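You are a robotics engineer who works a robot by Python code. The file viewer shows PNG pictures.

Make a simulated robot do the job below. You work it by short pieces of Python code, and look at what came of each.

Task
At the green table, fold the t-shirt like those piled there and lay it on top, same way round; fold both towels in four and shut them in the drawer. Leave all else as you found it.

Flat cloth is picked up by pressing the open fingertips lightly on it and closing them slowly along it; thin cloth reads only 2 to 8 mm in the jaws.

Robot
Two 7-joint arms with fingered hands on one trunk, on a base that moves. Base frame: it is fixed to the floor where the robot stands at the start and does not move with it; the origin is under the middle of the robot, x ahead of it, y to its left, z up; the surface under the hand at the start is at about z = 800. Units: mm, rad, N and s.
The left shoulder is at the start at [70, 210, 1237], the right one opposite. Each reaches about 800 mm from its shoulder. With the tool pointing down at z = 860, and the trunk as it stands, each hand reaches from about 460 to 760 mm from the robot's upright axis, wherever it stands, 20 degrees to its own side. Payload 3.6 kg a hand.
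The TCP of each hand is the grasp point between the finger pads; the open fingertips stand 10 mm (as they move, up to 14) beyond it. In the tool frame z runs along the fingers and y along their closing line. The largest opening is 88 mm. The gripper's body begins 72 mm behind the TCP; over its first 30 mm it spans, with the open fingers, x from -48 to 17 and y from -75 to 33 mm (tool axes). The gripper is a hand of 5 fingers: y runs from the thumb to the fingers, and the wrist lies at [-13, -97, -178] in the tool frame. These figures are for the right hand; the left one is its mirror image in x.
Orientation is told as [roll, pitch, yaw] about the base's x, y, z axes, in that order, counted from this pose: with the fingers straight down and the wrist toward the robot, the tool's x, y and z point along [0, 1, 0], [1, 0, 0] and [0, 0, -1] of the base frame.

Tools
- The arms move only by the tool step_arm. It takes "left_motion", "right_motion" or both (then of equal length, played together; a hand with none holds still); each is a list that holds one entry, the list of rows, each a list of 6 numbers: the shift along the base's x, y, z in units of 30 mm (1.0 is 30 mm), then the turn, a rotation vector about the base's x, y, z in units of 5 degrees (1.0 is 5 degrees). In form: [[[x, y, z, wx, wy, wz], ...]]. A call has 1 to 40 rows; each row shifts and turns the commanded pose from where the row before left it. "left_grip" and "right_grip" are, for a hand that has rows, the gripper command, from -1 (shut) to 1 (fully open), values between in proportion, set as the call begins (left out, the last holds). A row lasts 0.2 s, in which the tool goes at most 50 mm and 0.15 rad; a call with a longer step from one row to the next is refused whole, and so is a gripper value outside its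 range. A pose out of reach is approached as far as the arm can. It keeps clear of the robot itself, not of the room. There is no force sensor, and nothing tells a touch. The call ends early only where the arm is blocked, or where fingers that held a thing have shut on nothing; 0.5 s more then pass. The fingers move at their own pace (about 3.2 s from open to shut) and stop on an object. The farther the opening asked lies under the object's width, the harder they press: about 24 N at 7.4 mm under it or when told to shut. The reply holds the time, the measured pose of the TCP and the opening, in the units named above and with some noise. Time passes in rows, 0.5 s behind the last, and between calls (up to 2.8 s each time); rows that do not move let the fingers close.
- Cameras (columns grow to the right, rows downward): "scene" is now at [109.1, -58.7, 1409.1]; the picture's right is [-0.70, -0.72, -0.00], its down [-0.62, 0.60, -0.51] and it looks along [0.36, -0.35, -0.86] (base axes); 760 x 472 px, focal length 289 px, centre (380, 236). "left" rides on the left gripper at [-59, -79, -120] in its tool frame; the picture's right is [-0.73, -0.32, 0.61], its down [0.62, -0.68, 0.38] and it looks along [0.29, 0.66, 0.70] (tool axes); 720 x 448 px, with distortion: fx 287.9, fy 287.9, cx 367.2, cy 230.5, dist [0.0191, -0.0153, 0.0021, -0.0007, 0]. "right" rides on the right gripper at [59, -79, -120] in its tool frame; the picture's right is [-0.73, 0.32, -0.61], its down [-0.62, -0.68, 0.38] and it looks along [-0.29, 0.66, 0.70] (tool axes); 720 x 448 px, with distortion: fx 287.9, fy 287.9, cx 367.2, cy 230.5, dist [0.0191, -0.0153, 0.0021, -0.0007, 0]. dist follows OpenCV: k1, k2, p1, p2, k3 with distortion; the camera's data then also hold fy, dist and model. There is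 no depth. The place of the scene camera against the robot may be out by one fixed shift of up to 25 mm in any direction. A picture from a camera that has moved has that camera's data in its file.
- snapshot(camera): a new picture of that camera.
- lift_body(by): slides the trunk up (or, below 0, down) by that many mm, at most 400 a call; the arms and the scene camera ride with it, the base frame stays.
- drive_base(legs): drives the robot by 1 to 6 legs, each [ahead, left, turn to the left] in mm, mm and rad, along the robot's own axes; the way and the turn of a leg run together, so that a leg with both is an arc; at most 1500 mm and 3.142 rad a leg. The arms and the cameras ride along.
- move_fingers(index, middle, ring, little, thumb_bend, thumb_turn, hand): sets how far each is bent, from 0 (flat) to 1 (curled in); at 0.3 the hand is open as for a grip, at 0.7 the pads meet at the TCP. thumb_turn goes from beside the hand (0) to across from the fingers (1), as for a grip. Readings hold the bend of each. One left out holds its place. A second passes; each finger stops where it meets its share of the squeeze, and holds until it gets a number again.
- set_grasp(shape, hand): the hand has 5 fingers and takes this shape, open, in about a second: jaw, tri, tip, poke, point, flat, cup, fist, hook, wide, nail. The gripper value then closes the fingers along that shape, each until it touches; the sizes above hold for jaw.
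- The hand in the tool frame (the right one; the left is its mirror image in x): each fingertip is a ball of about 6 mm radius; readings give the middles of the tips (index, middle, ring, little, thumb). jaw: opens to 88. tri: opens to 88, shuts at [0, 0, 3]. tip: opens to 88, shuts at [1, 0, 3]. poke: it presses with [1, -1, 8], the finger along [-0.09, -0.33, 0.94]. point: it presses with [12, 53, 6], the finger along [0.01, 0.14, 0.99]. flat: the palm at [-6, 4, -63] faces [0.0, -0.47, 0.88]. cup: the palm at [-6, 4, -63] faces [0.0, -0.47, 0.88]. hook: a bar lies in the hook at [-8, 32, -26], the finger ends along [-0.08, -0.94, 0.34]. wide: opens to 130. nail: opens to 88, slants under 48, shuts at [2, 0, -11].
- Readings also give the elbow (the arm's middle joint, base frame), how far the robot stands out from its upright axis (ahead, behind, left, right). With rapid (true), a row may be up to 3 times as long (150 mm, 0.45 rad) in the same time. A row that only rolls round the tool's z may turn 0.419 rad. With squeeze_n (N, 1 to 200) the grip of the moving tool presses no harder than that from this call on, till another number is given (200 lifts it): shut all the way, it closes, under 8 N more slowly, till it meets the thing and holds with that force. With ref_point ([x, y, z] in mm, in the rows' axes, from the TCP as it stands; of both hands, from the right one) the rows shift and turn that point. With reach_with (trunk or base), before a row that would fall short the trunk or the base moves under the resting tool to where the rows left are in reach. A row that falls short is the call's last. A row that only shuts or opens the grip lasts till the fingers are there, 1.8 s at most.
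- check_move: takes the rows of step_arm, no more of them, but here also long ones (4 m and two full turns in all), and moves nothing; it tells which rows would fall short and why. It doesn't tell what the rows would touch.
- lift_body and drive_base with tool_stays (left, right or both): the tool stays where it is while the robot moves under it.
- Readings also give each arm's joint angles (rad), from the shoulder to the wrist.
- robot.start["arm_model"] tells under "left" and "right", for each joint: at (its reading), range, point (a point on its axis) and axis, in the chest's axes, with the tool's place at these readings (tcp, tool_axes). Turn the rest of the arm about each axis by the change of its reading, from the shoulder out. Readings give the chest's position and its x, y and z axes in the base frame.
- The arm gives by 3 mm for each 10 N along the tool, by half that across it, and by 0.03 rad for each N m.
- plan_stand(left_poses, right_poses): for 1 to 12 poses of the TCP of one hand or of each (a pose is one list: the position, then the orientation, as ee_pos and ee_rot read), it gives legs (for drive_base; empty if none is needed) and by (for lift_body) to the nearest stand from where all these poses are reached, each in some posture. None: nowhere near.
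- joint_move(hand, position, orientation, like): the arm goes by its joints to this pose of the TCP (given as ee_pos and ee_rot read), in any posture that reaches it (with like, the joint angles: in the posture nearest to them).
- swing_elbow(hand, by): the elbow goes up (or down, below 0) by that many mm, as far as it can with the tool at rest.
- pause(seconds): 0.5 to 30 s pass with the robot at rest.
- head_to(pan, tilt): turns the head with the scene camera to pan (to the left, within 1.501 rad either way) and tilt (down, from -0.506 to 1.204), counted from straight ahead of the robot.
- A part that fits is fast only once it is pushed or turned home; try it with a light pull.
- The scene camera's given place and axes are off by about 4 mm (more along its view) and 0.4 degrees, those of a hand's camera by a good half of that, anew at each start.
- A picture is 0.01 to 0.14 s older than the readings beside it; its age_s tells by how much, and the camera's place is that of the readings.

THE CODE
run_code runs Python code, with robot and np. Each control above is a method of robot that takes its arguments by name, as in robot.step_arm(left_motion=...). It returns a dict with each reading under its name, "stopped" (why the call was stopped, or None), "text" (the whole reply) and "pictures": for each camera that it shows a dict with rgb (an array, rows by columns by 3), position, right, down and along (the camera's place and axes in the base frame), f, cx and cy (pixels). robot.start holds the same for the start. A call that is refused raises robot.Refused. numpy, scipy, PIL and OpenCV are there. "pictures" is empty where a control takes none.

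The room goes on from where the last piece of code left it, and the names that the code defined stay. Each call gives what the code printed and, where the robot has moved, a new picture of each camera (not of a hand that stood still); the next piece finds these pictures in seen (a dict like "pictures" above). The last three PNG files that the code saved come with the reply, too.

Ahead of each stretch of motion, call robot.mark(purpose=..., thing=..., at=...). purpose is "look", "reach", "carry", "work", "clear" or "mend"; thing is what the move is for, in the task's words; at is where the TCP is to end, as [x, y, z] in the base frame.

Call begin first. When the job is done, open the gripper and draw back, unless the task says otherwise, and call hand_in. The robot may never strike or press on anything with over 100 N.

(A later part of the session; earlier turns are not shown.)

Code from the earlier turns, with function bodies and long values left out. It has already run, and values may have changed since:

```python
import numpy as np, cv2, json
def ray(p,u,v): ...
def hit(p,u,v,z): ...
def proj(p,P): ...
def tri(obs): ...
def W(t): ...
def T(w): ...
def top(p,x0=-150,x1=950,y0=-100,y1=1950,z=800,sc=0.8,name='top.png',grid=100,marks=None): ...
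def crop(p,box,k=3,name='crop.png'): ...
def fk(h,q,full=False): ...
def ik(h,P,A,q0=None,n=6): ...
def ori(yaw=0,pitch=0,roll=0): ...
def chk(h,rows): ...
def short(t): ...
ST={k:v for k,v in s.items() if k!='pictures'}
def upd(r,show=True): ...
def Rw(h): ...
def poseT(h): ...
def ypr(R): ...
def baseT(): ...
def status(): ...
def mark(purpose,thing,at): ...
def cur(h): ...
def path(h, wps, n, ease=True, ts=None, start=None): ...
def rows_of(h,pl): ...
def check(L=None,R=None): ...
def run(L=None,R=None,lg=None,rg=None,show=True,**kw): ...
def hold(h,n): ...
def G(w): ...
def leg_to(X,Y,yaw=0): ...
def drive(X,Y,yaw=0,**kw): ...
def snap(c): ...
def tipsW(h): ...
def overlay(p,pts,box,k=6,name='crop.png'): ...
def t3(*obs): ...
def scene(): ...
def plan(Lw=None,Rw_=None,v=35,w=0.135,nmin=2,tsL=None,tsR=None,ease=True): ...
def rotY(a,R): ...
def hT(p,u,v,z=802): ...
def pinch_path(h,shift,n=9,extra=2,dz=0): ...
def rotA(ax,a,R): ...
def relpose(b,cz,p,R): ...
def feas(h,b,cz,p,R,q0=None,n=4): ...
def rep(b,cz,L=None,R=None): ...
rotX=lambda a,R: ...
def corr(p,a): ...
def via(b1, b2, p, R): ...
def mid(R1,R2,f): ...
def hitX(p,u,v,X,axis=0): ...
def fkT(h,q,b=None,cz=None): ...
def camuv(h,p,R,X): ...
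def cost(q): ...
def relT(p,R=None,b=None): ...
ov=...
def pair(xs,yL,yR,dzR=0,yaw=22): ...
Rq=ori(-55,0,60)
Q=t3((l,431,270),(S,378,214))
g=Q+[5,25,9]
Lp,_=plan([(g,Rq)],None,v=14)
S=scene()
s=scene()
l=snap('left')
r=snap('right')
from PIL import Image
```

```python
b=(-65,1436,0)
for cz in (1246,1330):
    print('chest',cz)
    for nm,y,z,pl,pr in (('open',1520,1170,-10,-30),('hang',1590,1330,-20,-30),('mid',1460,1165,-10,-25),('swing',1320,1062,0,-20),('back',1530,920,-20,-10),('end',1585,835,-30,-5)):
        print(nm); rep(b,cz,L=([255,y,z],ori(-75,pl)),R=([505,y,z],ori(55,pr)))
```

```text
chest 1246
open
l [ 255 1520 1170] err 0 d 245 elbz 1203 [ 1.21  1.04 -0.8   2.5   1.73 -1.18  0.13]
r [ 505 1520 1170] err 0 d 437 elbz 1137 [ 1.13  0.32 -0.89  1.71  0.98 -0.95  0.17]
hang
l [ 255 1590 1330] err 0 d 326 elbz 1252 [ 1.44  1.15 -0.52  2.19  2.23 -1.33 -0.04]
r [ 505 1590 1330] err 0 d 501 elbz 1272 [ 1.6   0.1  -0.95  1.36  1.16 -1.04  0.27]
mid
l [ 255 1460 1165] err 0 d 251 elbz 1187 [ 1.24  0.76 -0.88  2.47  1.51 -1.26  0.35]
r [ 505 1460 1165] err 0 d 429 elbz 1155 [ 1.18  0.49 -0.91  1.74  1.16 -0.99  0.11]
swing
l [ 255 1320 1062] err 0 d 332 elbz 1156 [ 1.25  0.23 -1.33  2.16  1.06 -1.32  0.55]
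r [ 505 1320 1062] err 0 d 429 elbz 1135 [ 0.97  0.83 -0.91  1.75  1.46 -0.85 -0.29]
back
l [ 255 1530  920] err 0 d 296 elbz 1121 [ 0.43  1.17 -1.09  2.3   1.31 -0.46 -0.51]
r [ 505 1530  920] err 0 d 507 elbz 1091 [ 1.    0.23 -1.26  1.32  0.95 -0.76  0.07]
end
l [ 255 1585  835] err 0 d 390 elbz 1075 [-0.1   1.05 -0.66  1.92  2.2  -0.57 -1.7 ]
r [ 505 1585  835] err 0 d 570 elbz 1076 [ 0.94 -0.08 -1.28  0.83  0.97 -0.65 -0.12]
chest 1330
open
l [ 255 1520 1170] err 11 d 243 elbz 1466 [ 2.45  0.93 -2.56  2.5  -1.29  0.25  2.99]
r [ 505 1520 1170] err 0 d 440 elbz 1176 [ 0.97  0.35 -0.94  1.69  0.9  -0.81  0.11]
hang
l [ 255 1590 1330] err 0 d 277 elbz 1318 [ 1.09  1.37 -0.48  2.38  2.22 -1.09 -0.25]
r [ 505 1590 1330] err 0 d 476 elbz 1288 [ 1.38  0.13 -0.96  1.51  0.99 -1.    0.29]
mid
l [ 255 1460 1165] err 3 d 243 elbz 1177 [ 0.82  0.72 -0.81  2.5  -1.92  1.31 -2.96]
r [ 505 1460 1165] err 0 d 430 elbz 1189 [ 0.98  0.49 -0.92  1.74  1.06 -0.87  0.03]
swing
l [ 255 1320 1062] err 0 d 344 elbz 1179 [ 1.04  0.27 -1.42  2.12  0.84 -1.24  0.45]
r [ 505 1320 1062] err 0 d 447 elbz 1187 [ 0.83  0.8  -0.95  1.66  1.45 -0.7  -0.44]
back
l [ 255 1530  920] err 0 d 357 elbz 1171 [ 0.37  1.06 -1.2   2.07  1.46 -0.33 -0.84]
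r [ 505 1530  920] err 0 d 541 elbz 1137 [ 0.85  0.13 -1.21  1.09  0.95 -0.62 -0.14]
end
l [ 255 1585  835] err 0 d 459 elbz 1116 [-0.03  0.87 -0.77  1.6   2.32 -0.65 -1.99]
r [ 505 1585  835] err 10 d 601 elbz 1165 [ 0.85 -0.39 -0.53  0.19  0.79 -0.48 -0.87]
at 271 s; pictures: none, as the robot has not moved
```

```python
mark('work','orange towel',[268,1540,1260])
Lw=[([385,1465,945],ori(-60,0,42)),([310,1495,1060],ori(-68,-5,20)),([268,1540,1260],ori(-75,-12,0))]
Rw_=[([478,1500,1178],ori(32,-36)),([495,1515,1205],ori(43,-33)),([518,1540,1255],ori(55,-30))]
ts=[0.27,0.58,1]
Lp,Rp=plan(Lw,Rw_,v=30,tsL=ts,tsR=ts)
print(len(Lp),[int(np.linalg.norm(a[0]-b_[0])) for a,b_ in zip(Lp,Rp)])
if check(Lp,Rp): run(Lp,Rp)
```

```text
22 [264, 263, 262, 260, 257, 255, 253, 250, 246, 242, 239, 236, 234, 233, 234, 235, 238, 240, 243, 245, 248, 250]
left hand would fall short: row 12, 13, 14, 15, 16, 17 (row 12: joint 4 at its end (1 is at the shoulder); short by 29.0 mm and 0.07 rad; another posture of the arm reaches the last pose; with reach_with the robot looks for a place from which the rows are in reach)
at 271 s; pictures: scene
```

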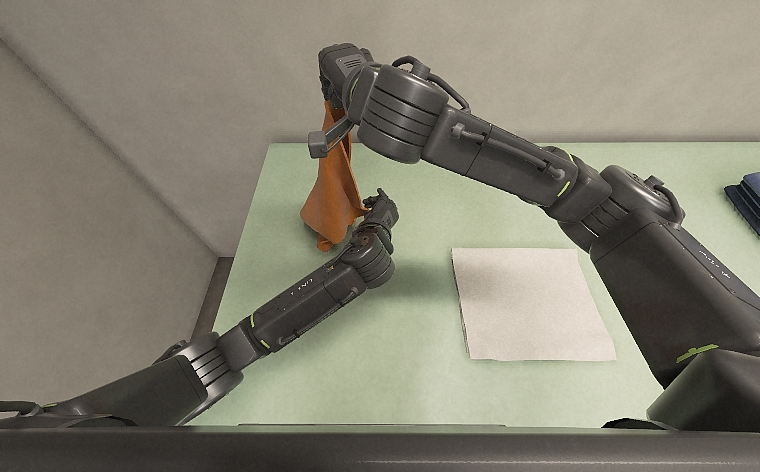

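```python
mark('work','orange towel',[280,1520,1260])
Lw=[([400,1450,948],ori(-63,0,42)),([330,1460,1060],ori(-75,0,20)),([280,1520,1260],ori(-80,-8,0))]
Rw_=[([492,1497,1178],ori(32,-36)),([520,1495,1205],ori(43,-33)),([530,1520,1255],ori(52,-30))]
ts=[0.27,0.58,1]
Lp,Rp=plan(Lw,Rw_,v=30,tsL=ts,tsR=ts)
print(len(Lp),[int(np.linalg.norm(a[0]-b_[0])) for a,b_ in zip(Lp,Rp)])
if check(Lp,Rp): run(Lp,Rp)
```

```text
21 [263, 262, 260, 258, 255, 253, 251, 248, 246, 244, 242, 241, 239, 239, 239, 240, 242, 244, 246, 248, 250]
every row is in reach
l [ 279.  1518.1 1259.9] [-80.2  -8.1   0.2] w 0.0 elb [ 196. 1884. 1281.] q [ 1.67  0.98 -1.    2.23  2.06 -1.25 -0.01]
r [ 529.7 1519.5 1253.4] [ 52.1 -29.9  -0.1] w 0.0 elb [ 301. 1145. 1232.] q [ 1.48  0.34 -1.07  1.56  1.15 -0.91  0.3 ]
base [-6.4900e+01  1.4359e+03 -2.0000e-01] chest z 1246.3 t 277.1
at 277 s; pictures: scene, right, left
```

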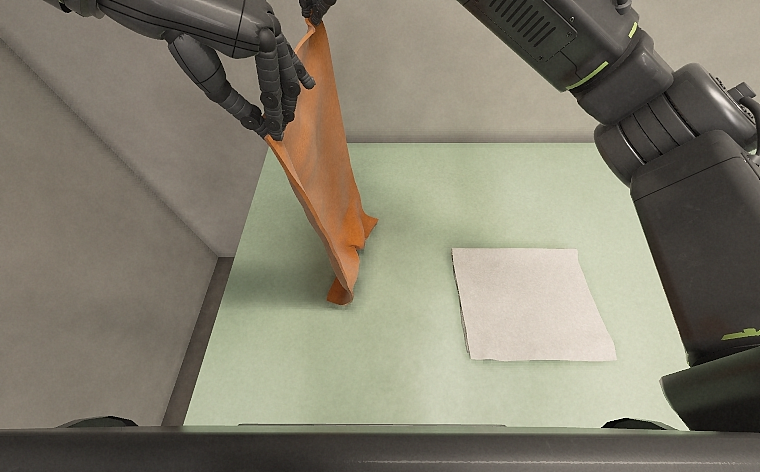

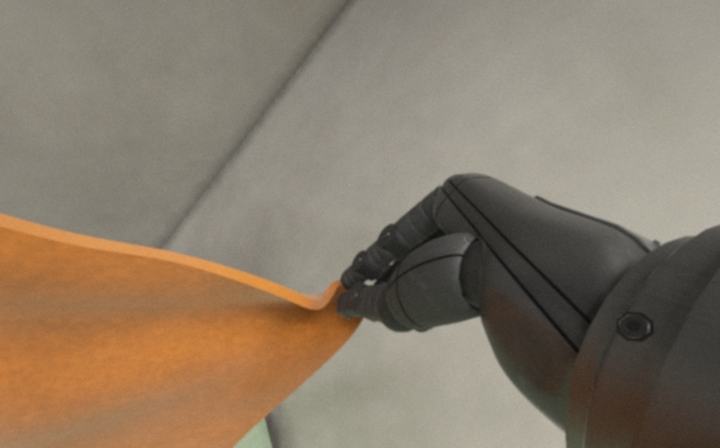

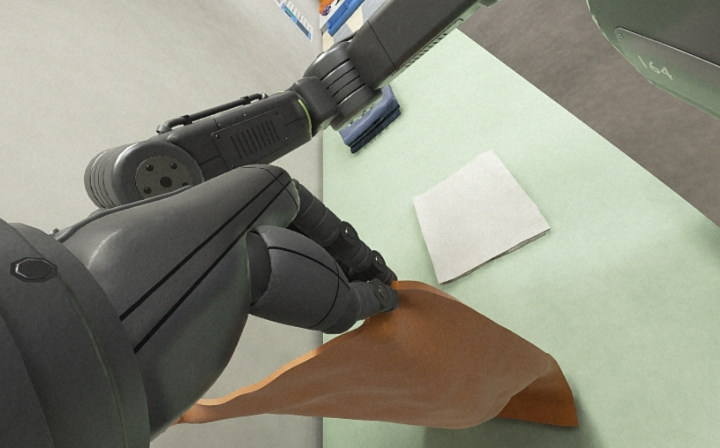

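```python
s=scene();print('wall corner',hT(s,218,258,0),hT(s,165,425,0))
mark('work','orange towel',[262,1560,1340])
Lp,Rp=plan([([264,1560,1340],ori(-80,-8,0))],[([524,1560,1335],ori(52,-30))],v=25)
if check(Lp,Rp): run(Lp,Rp)
s=scene();l=snap('left');crop(s,(220,0,480,340),3,'s.png');crop(l,(160,230,720,448),2.5,'l.png')
```

```text
wall corner [8.29244310e+02 2.32543750e+03 2.27373675e-13] [ 5.14893593e+01  2.31256856e+03 -2.27373675e-13]
every row is in reach
l [ 263.6 1558.6 1340.1] [-80.2  -8.1   0.2] w 0.0 elb [ 156. 1899. 1335.] q [ 2.04  1.06 -1.16  2.06  2.35 -1.34 -0.13]
r [ 523.5 1559.1 1333.5] [ 52.1 -29.9  -0.1] w 0.0 elb [ 307. 1193. 1287.] q [ 1.66  0.18 -1.03  1.37  1.22 -1.    0.3 ]
base [-6.4900e+01  1.4359e+03 -2.0000e-01] chest z 1245.8 t 279.4
at 279 s; pictures: scene, right, left, s.png, l.png
```

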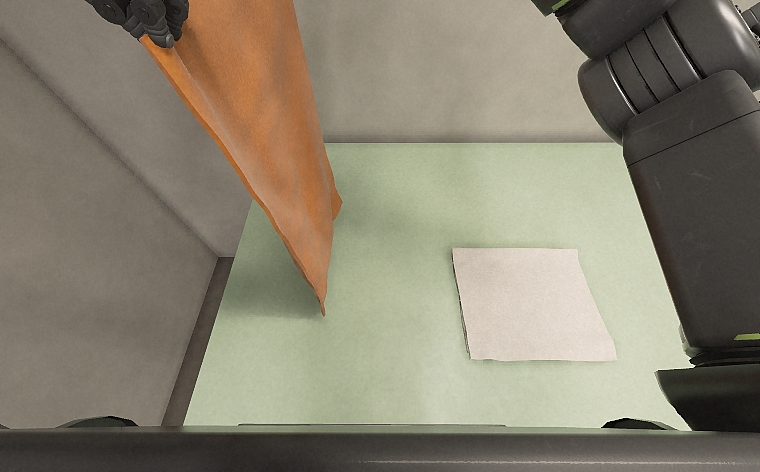

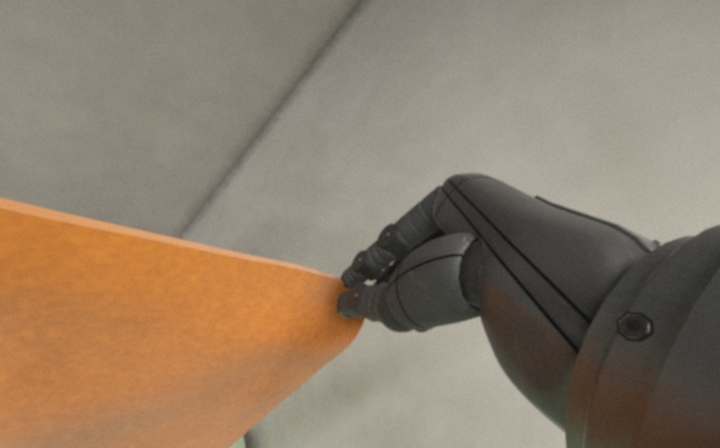

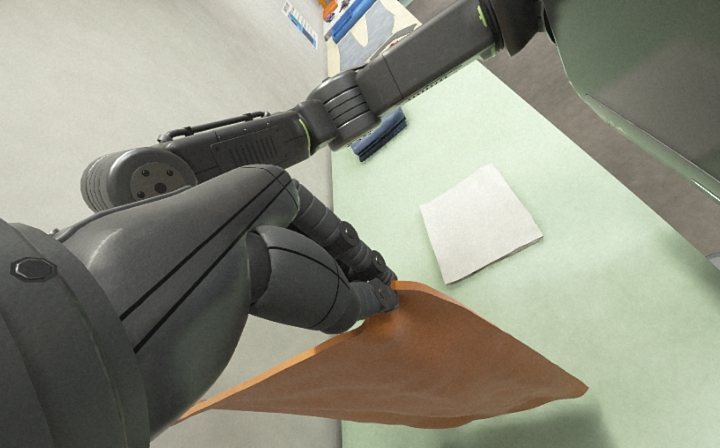

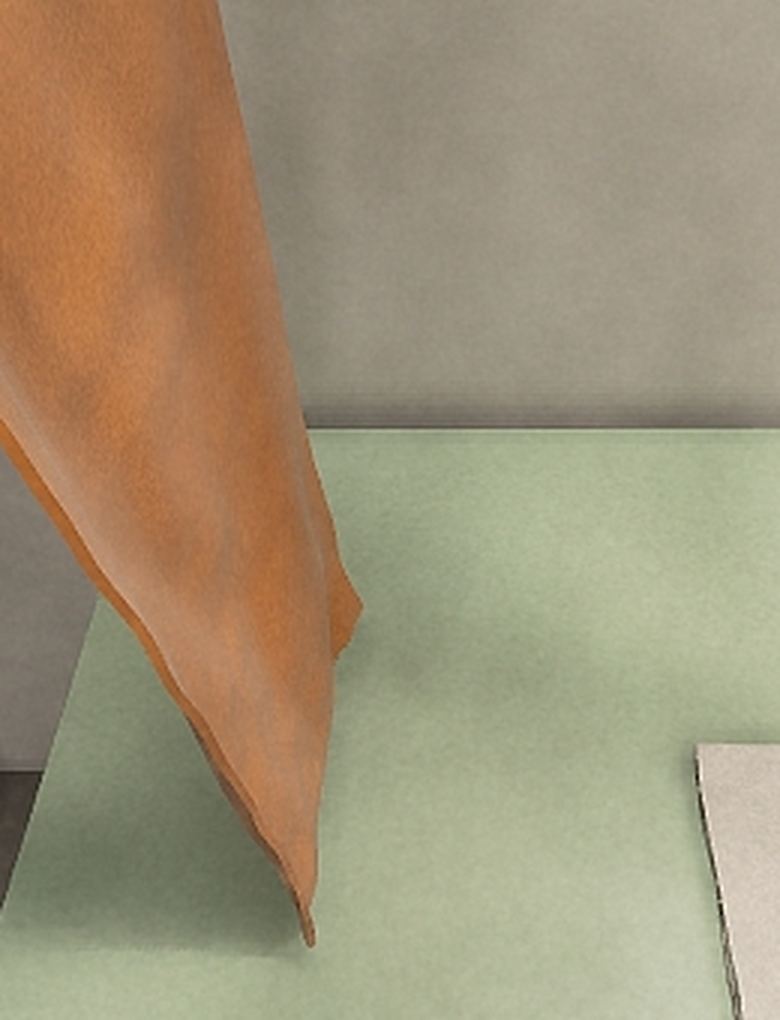

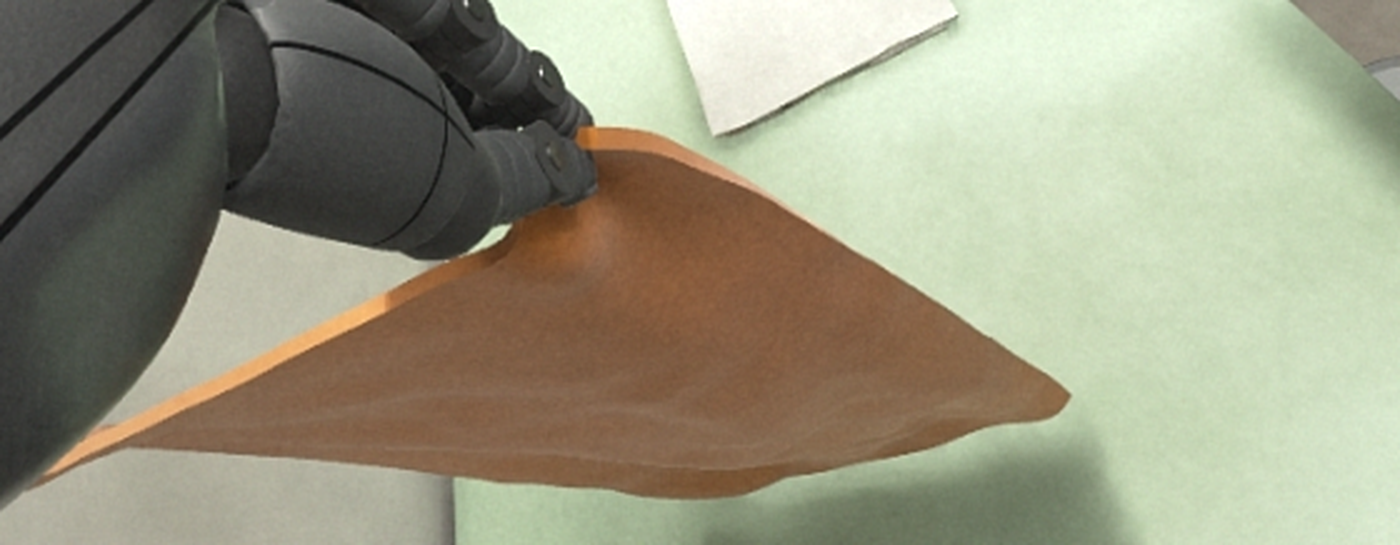

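```python
print(t3((s,323.5,315.5),(l,588,388)))
for z in (820,840,860,880): print(z,hT(s,340.5,202,z).round(),hT(s,323.5,315.5,z).round())
r=snap('right')
print(tipsW('left')[[0,1,4]].round(), T(tipsW('left')[0]).round(),T(tipsW('right')[0]).round())
crop(r,(250,220,420,400),5,'r.png')
ov(l,[[x,1560,z] for x in (250,300,350,400,450,500,550) for z in (840,)],(300,300,720,448),3,'l.png')
```

```text
[ 243.4 1543.2  837.5] [1.5 1.5]
[ 243.38671551 1543.17459663  837.51910016]
820 [ 556. 1531.  820.] [ 250. 1546.  820.]
840 [ 539. 1528.  840.] [ 244. 1542.  840.]
860 [ 523. 1524.  860.] [ 238. 1538.  860.]
880 [ 507. 1521.  880.] [ 232. 1534.  880.]
[[1587.  172. 1337.]
 [1598.  160. 1336.]
 [1595.  173. 1336.]] [ 257. 1558. 1337.] [ 521. 1567. 1331.]
at 282 s; pictures: r.png, l.png
```

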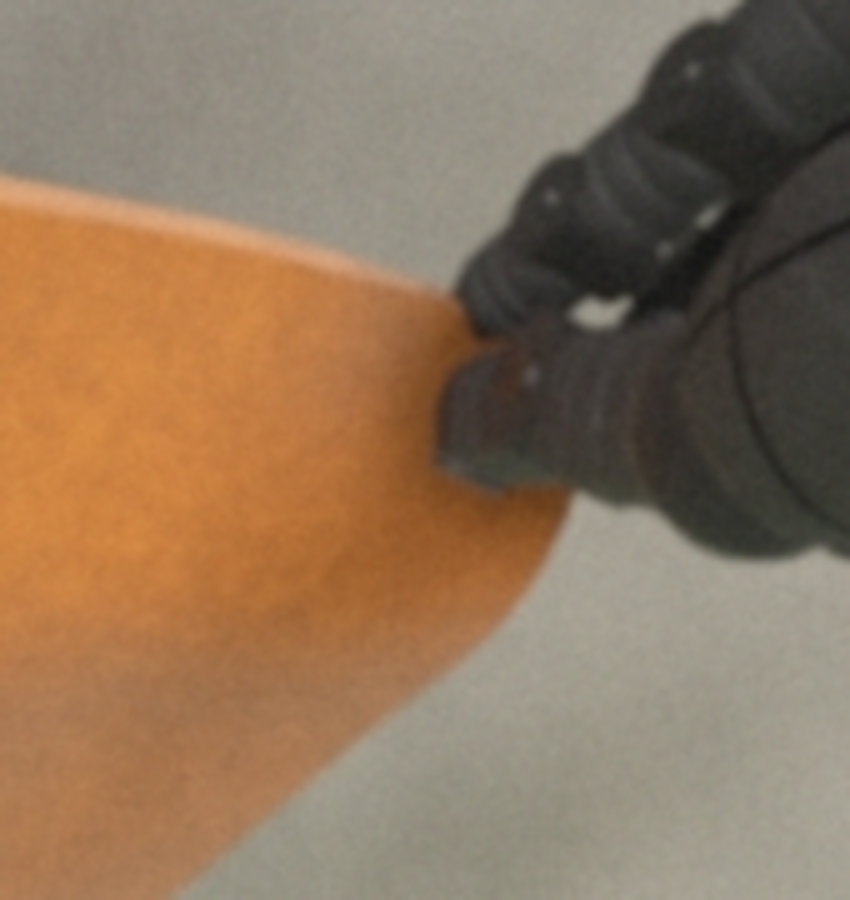

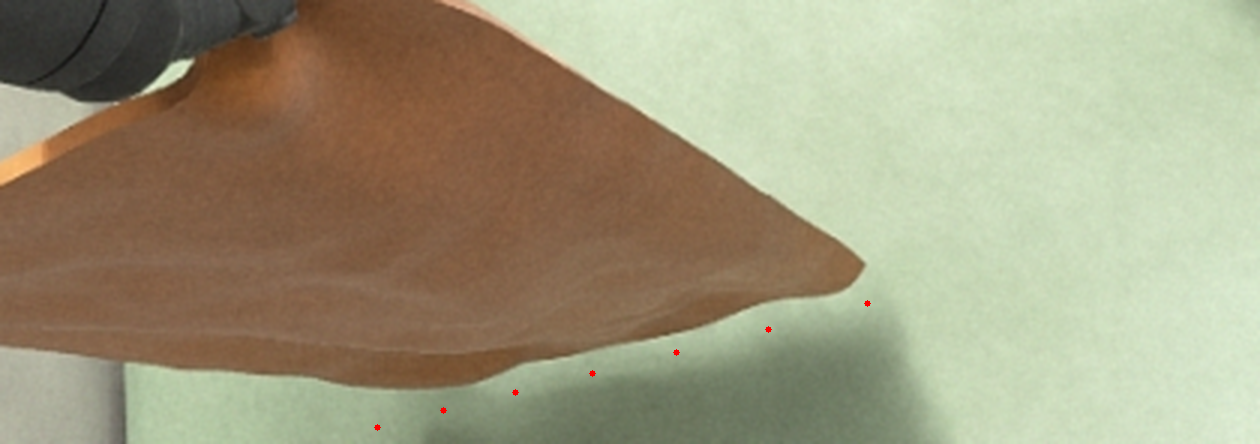

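```python
XL,XR=268,528
def side(wps):
    # (Y,z,pitchL,pitchR)
    return [([XL,y,z],ori(-80,pl)) for y,z,pl,pr in wps],[([XR,y,z-3],ori(60,pr)) for y,z,pl,pr in wps]
mark('carry','orange towel',[XL,1335,1330])
Lw,Rw_=side([(1335,1328,-8,-25)])
Lp,Rp=plan(Lw,Rw_,v=22)
print(len(Lp))
if check(Lp,Rp): run(Lp,Rp)
s=scene();l=snap('left')
```

```text
14
every row is in reach
l [ 267.2 1333.  1328.3] [-80.2  -8.1   0.2] w 0.0 elb [ 249. 1737. 1412.] q [ 2.14  0.4  -1.35  1.89  2.03 -1.02  0.27]
r [ 527.7 1334.  1324. ] [ 60.2 -25.1  -0.2] w 0.0 elb [ 263. 1058. 1265.] q [ 1.57  0.64 -0.88  1.41  1.74 -1.21 -0.27]
base [-6.4900e+01  1.4359e+03 -2.0000e-01] chest z 1246.6 t 286.3
at 286 s; pictures: scene, right, left
```

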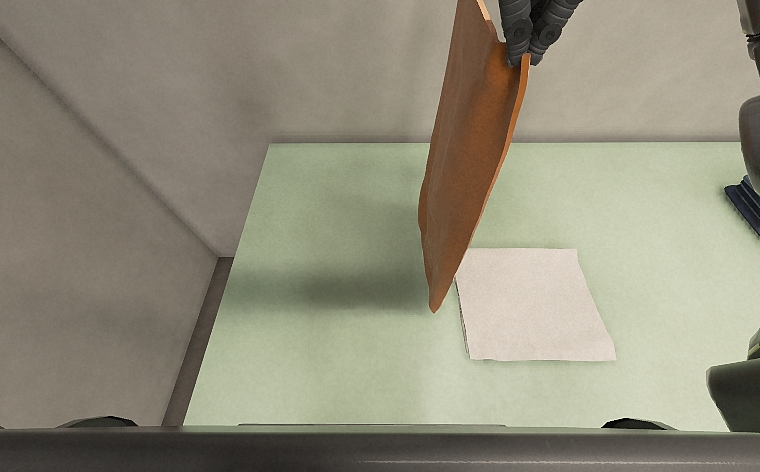

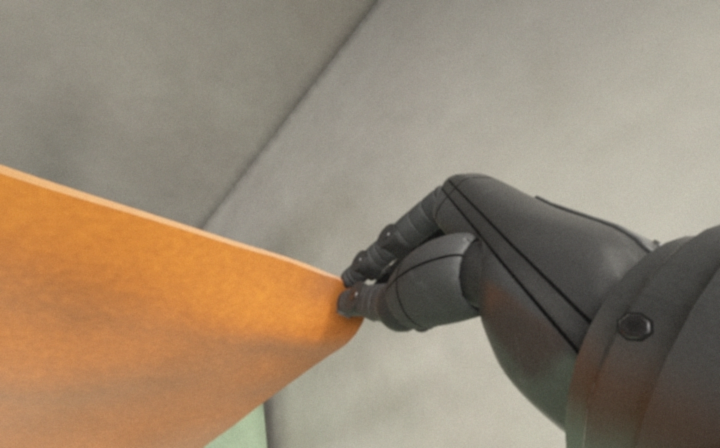

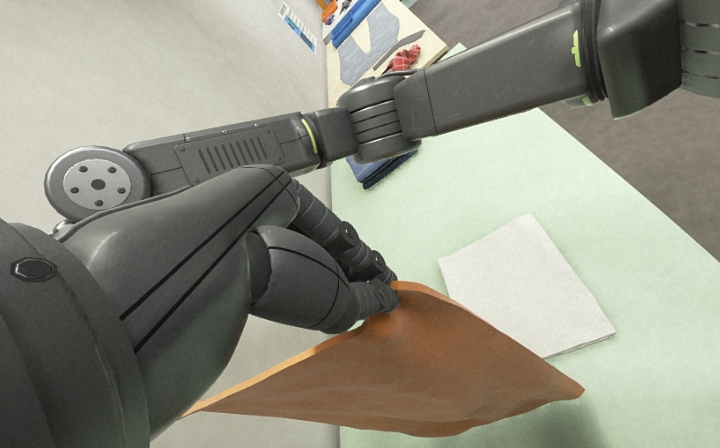

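```python
print(t3((s,433,313),(l,584,393)))
def side(wps,dx=0):
    return [([XL+x,y,z],ori(yl,pl)) for x,y,z,yl,pl,pr in wps],[([XR+x,y,z-3],ori(60,pr)) for x,y,z,yl,pl,pr in wps]
for dx in (0,12,24):
    Lw,Rw_=side([(dx*.6,1365,1298,-82,-6,-25),(dx,1400,1252,-85,-2,-25),(dx,1495,1163,-90,5,-25),(dx,1625,1062,-90,10,-25)])
    Lp,Rp=plan(Lw,Rw_,v=28);print(dx,len(Lp));check(Lp,Rp)
```

```text
[ 254.2 1319.   823.2] [4.3 4.3]
[ 254.16439134 1319.03492427  823.15687214]
0 19
every row is in reach
12 19
every row is in reach
24 19
every row is in reach
at 289 s; pictures: scene
```

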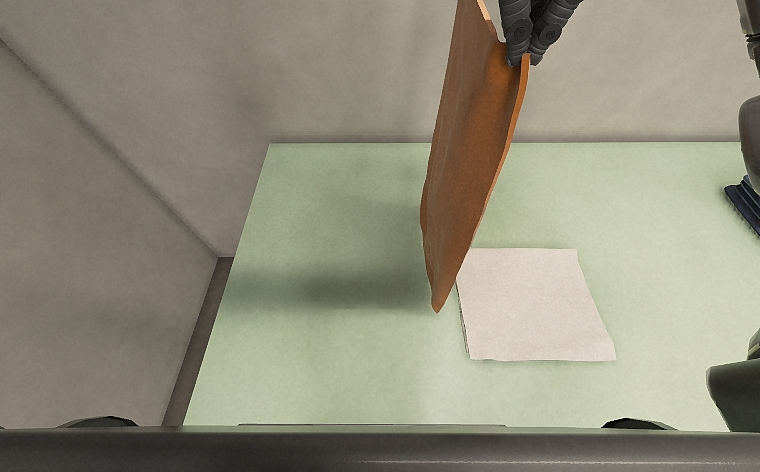

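```python
mark('work','orange towel',[XL,1625,1062])
Lw,Rw_=side([(0,1365,1298,-82,-6,-25),(0,1400,1252,-85,-2,-25),(0,1495,1163,-90,5,-25),(0,1625,1062,-90,10,-25)])
Lp,Rp=plan(Lw,Rw_,v=28);run(Lp,Rp)
s=scene();l=snap('left');r=snap('right')
top(s,150,650,1200,1750,z=803,sc=2,grid=50);
```

```text
l [ 267.6 1623.  1062.8] [-90.    9.9  -0.1] w 0.0 elb [ 117. 1931. 1254.] q [ 1.66  1.3  -1.62  2.39  1.84 -1.16 -0.52]
r [ 527.5 1626.1 1057.6] [ 60.1 -25.   -0.1] w 0.0 elb [ 295. 1233. 1147.] q [ 1.22  0.06 -1.25  1.24  1.07 -0.64  0.06]
base [-6.4900e+01  1.4359e+03 -2.0000e-01] chest z 1245.2 t 293.8
at 294 s; pictures: scene, right, left, top.png
```

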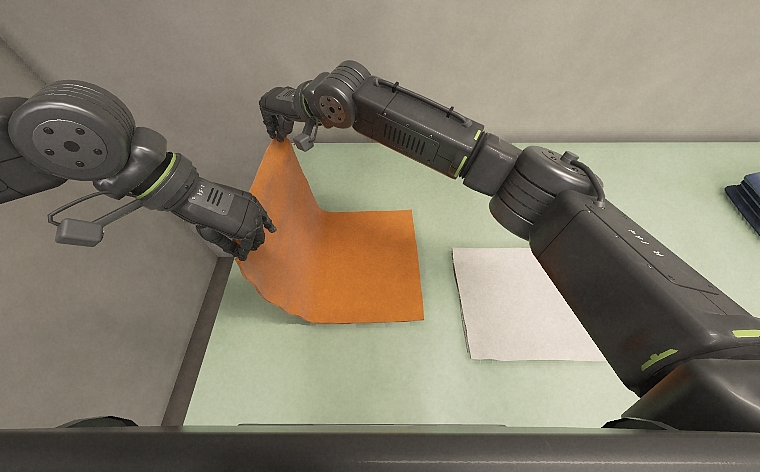

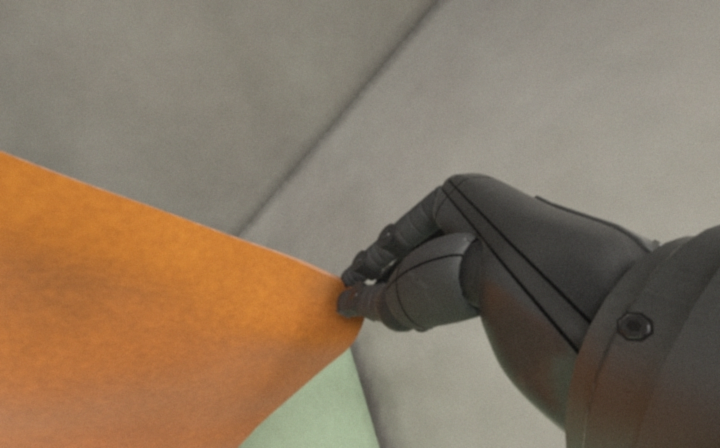

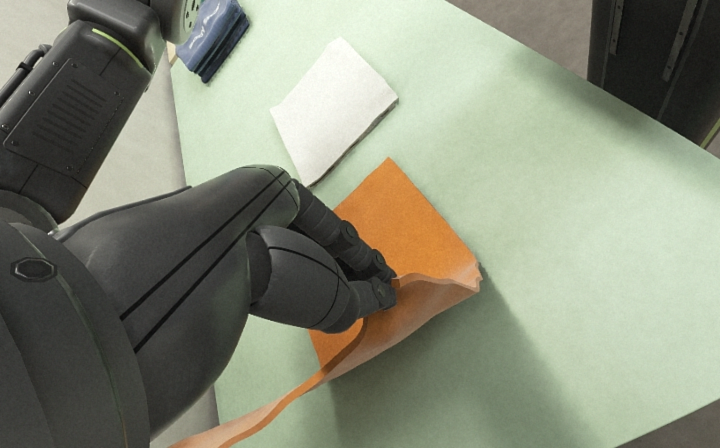

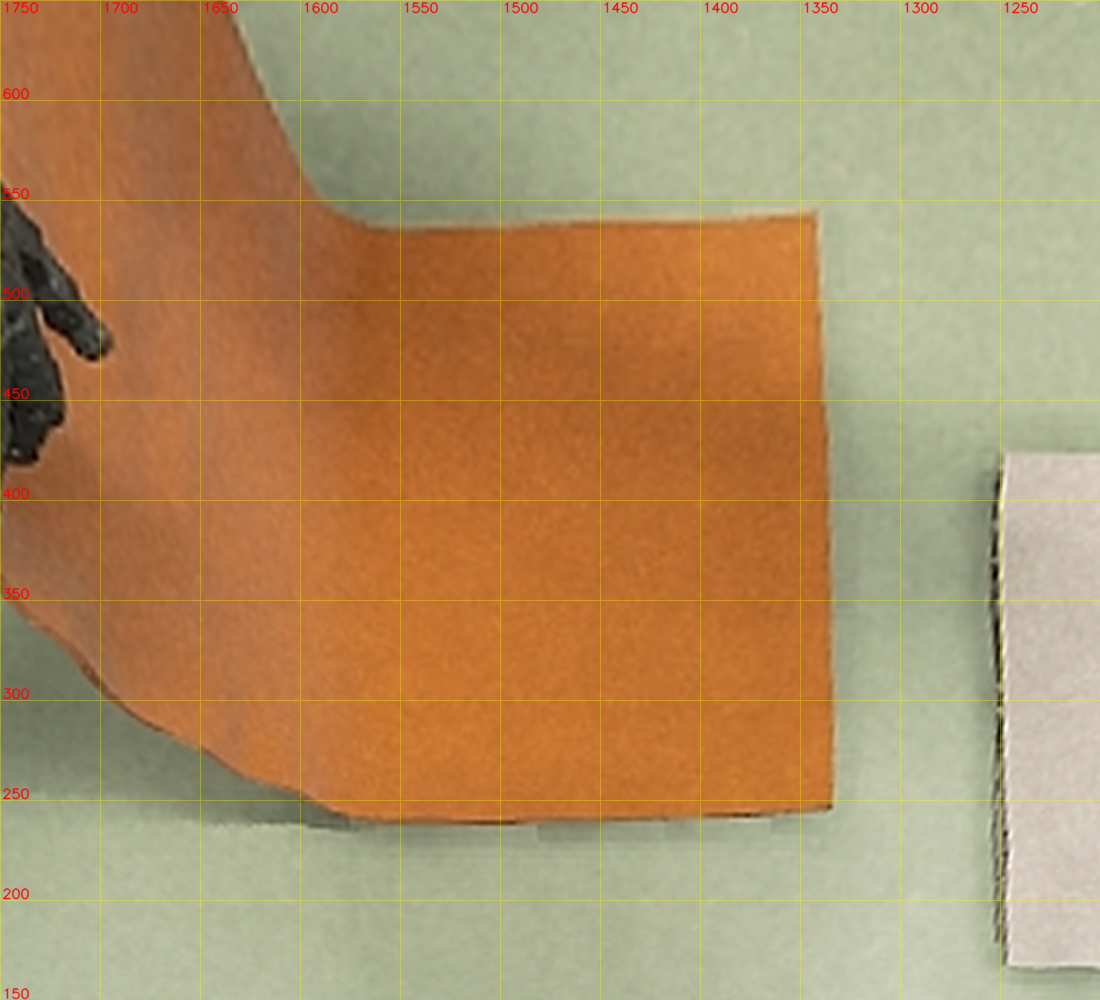

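```python
Lw=[([264,1597,1030],ori(-90,10)),([260,1492,996],ori(-88,16)),([258,1402,925],ori(-85,24)),([257,1348,832],ori(-85,30))]
Rw_=[([527,1601,1027],ori(60,-25)),([527,1498,994],ori(65,-28)),([527,1409,924],ori(70,-32)),([527,1356,833],ori(75,-35))]
ts=[0.13,0.42,0.72,1]
Lp,Rp=plan(Lw,Rw_,v=28,tsL=ts,tsR=ts);print(len(Lp));check(Lp,Rp)
rep((-65,1436,0),1246,L=Lw[-1],R=Rw_[-1])
```

```text
18
every row is in reach
l [ 257 1348  832] err 0 d 456 elbz 1065 [ 0.95  0.05 -1.62  1.61  0.93 -1.4   0.11]
r [ 527 1356  833] err 0 d 588 elbz 1047 [ 0.77  0.3  -0.76  0.61  2.14 -1.09 -1.83]
at 294 s; pictures: scene
```

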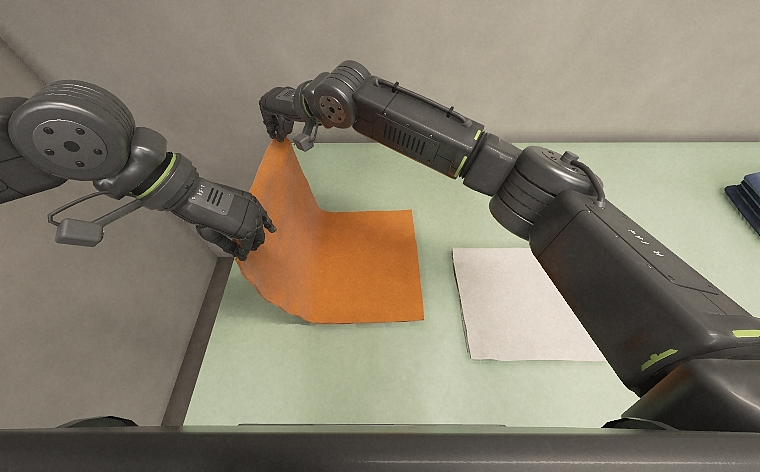

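```python
Rw_=[([527,1601,1027],ori(60,-25)),([527,1498,994],ori(61,-28)),([527,1409,924],ori(62,-32)),([527,1356,833],ori(63,-35))]
mark('work','orange towel',[257,1348,832])
Lp,Rp=plan(Lw,Rw_,v=28,tsL=ts,tsR=ts)
if check(Lp,Rp): run(Lp,Rp)
s=scene();l=snap('left');r=snap('right')
top(s,150,650,1200,1750,z=808,sc=2,grid=50);
```

```text
every row is in reach
l [ 256.5 1345.2  833.4] [-85.3  30.    0.2] w 0.0 elb [ 294. 1614. 1143.] q [ 1.26 -0.01 -1.95  1.64  1.18 -1.12  0.3 ]
r [ 525.7 1355.   831. ] [ 63.  -34.8  -0.1] w 0.0 elb [ 184. 1119. 1018.] q [ 0.6   0.41 -0.75  1.    2.08 -0.74 -1.61]
base [-6.4900e+01  1.4359e+03 -2.0000e-01] chest z 1245.1 t 298.7
at 299 s; pictures: scene, right, left, top.png
```

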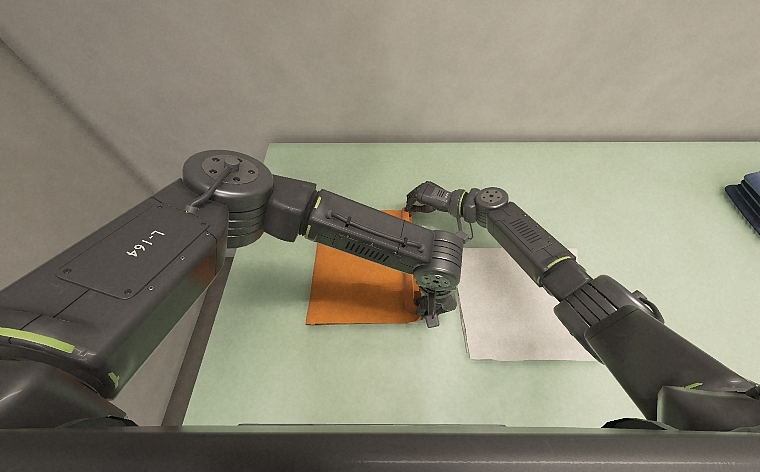

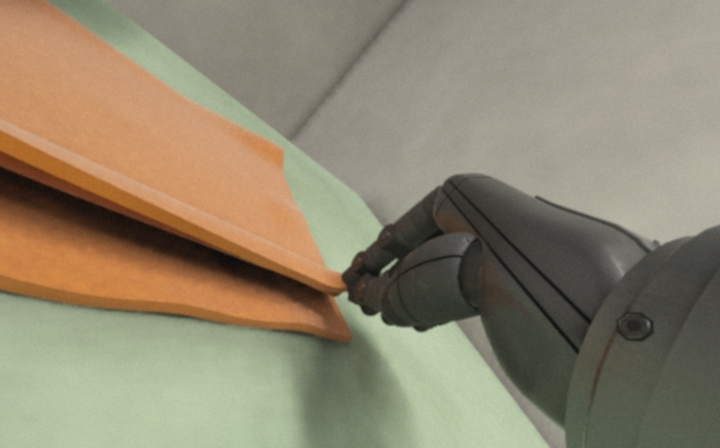

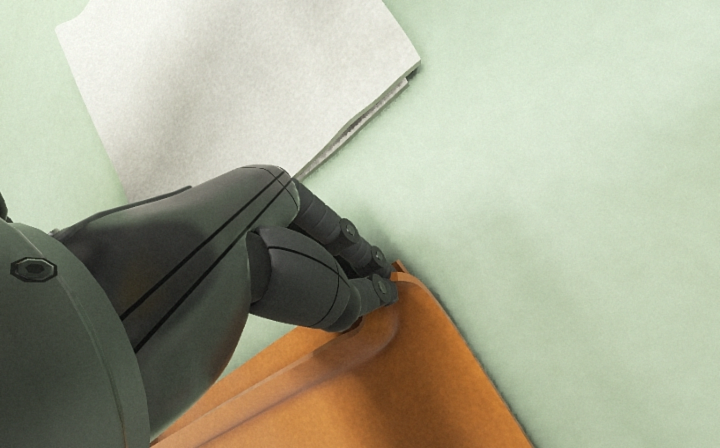

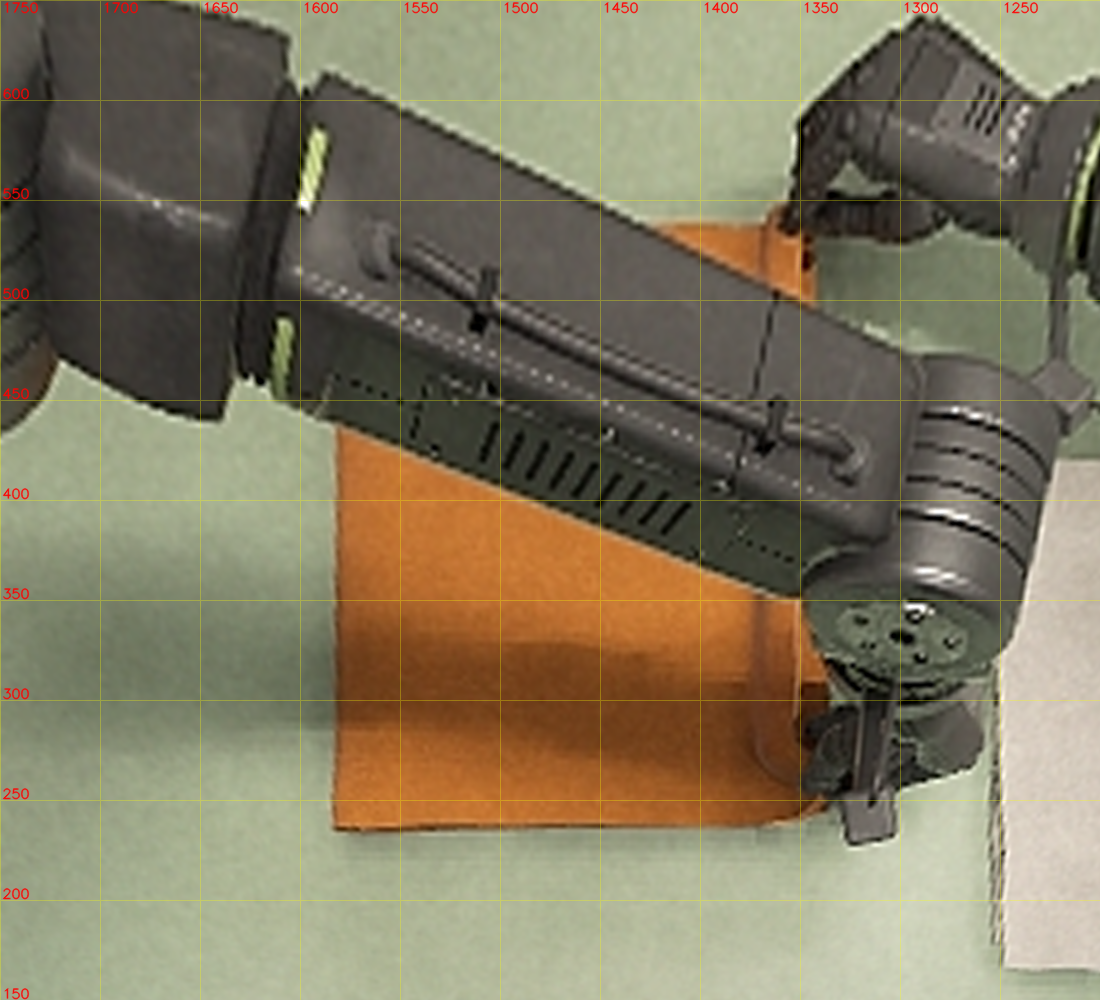

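```python
mark('clear','orange towel',[250,1300,930])
pl,Rl=cur('left');pr,Rr=cur('right')
Lw=[(pl+[0,-6,0],None),(pl+[0,-22,22],None),([245,1310,940],ori(-70,5))]
Rw_=[(pr+[0,-6,0],None),(pr+[-12,-30,8],None),([450,1230,950],ori(45,-30))]
Lp=path('left',Lw,14,ease=False,ts=[0.33,0.55,1]);Rp=path('right',Rw_,14,ease=False,ts=[0.33,0.55,1])
if check(Lp,Rp): run(Lp,Rp,G(26),G(26))
s=scene();l=snap('left');r=snap('right')
top(s,150,650,1200,1750,z=808,sc=2,grid=50);
```

```text
every row is in reach
l [ 244.6 1307.6  940.7] [-70.1   5.4  -0.1] w 27.3 elb [ 292. 1675. 1136.] q [ 1.22  0.19 -1.68  2.06  0.82 -1.15  0.74]
r [ 448.6 1228.5  948.2] [ 44.9 -29.9   0.1] w 25.4 elb [  95.  950. 1139.] q [ 0.61  1.18 -1.03  1.88  1.79 -0.2  -0.7 ]
base [-6.4900e+01  1.4359e+03 -2.0000e-01] chest z 1245.4 t 303.7
at 304 s; pictures: scene, right, left, top.png
```

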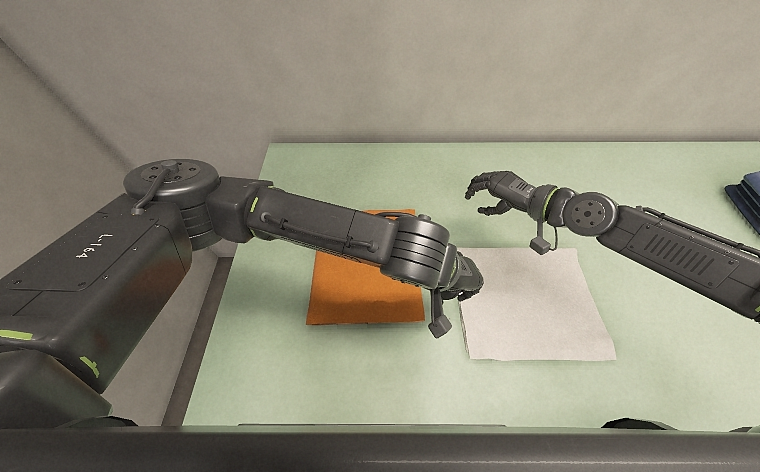

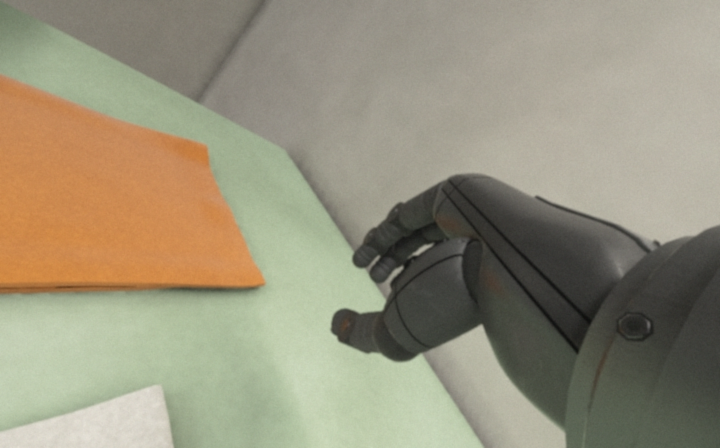

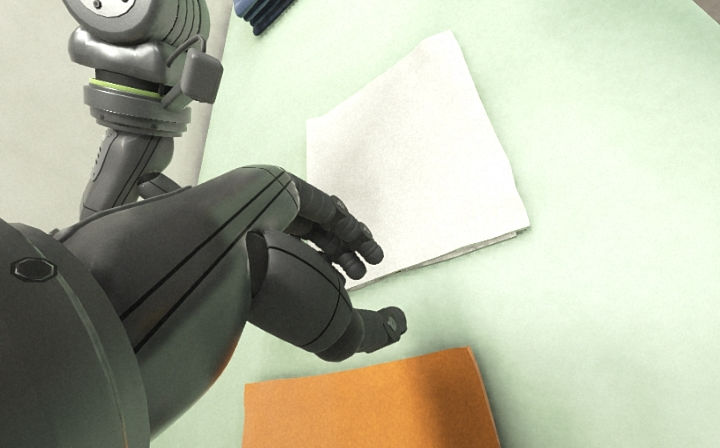

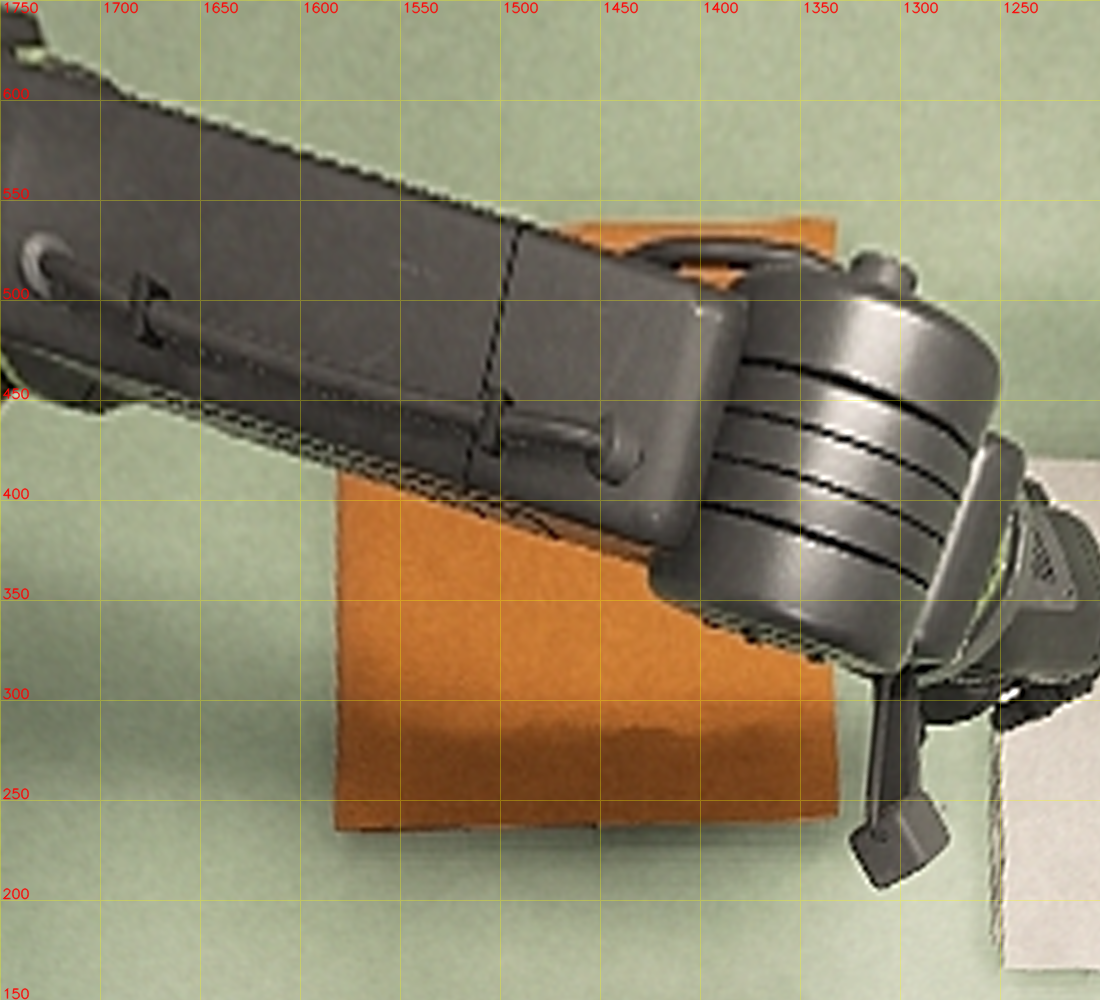

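```python
s=scene();ORI=s
mark('look','drawer',poseT('right')[0] if False else cur('right')[0])
upd(robot.head_to(pan=-1.5,tilt=0.75),False)
s=scene();Image.fromarray(s['rgb']).resize((1520,944)).save('s.png')
print({k:v for k,v in robot.start.items() if k not in('pictures','arm_model','text')}.keys())
print(robot.start['text'][:2500])
```

```text
dict_keys(['stopped', 't', 'left_ee_pos', 'left_ee_rot', 'left_grip_width', 'left_shape', 'left_bend', 'left_fingertips', 'left_joint angles', 'left_elbow', 'right_ee_pos', 'right_ee_rot', 'right_grip_width', 'right_shape', 'right_bend', 'right_fingertips', 'right_joint angles', 'right_elbow', 'trunk travel left (down, up)', 'robot x, y, heading', 'stands out', 'chest position', 'chest axes', 'head pan, tilt'])
t: 0.0
left_ee_pos: [405.2, -66.9, 812.8]
left_ee_rot: [0.002, 0.0, 0.0]
left_grip_width: 87.8
left_shape: jaw
left_bend: [0.3, 0.3, 0.3, 0.3, 0.3, 0.97]
left_fingertips: [[-5.6, 48.2, 1.9], [8.7, 50.0, 3.4], [22.8, 49.6, -0.3], [35.4, 49.0, -15.5], [-0.4, -50.3, 1.5]]
left_joint angles: [0.072, -0.103, -0.819, 1.735, -0.48, -1.403, 0.791]
left_elbow: [112.0, 158.0, 936.0]
right_ee_pos: [318.3, -471.1, 826.3]
right_ee_rot: [0.0, 0.0, 0.0]
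right_grip_width: 87.8
right_shape: jaw
right_bend: [0.3, 0.3, 0.3, 0.3, 0.3, 0.97]
right_fingertips: [[5.4, 48.8, 1.6], [-9.4, 50.2, 3.4], [-23.3, 49.1, -0.3], [-36.2, 47.1, -16.5], [-0.1, -50.2, 0.6]]
right_joint angles: [-0.859, 0.86, 0.497, 1.934, 0.986, -0.674, -0.033]
right_elbow: [-57.0, -452.0, 1094.0]
trunk travel left (down, up): [-773.0, 167.0]
robot x, y, heading: [-3.3, -2.3, -0.001]
stands out: [470.0, 270.0, 270.0, 540.0]
chest position: [1.0, -2.3, 1236.9]
chest axes: [[1.0, 0.0, -0.0008], [0.0, 1.0, 0.0019], [0.0008, -0.0019, 1.0]]
head pan, tilt: [-0.77, 1.037]
at 306 s; pictures: scene, s.png
```

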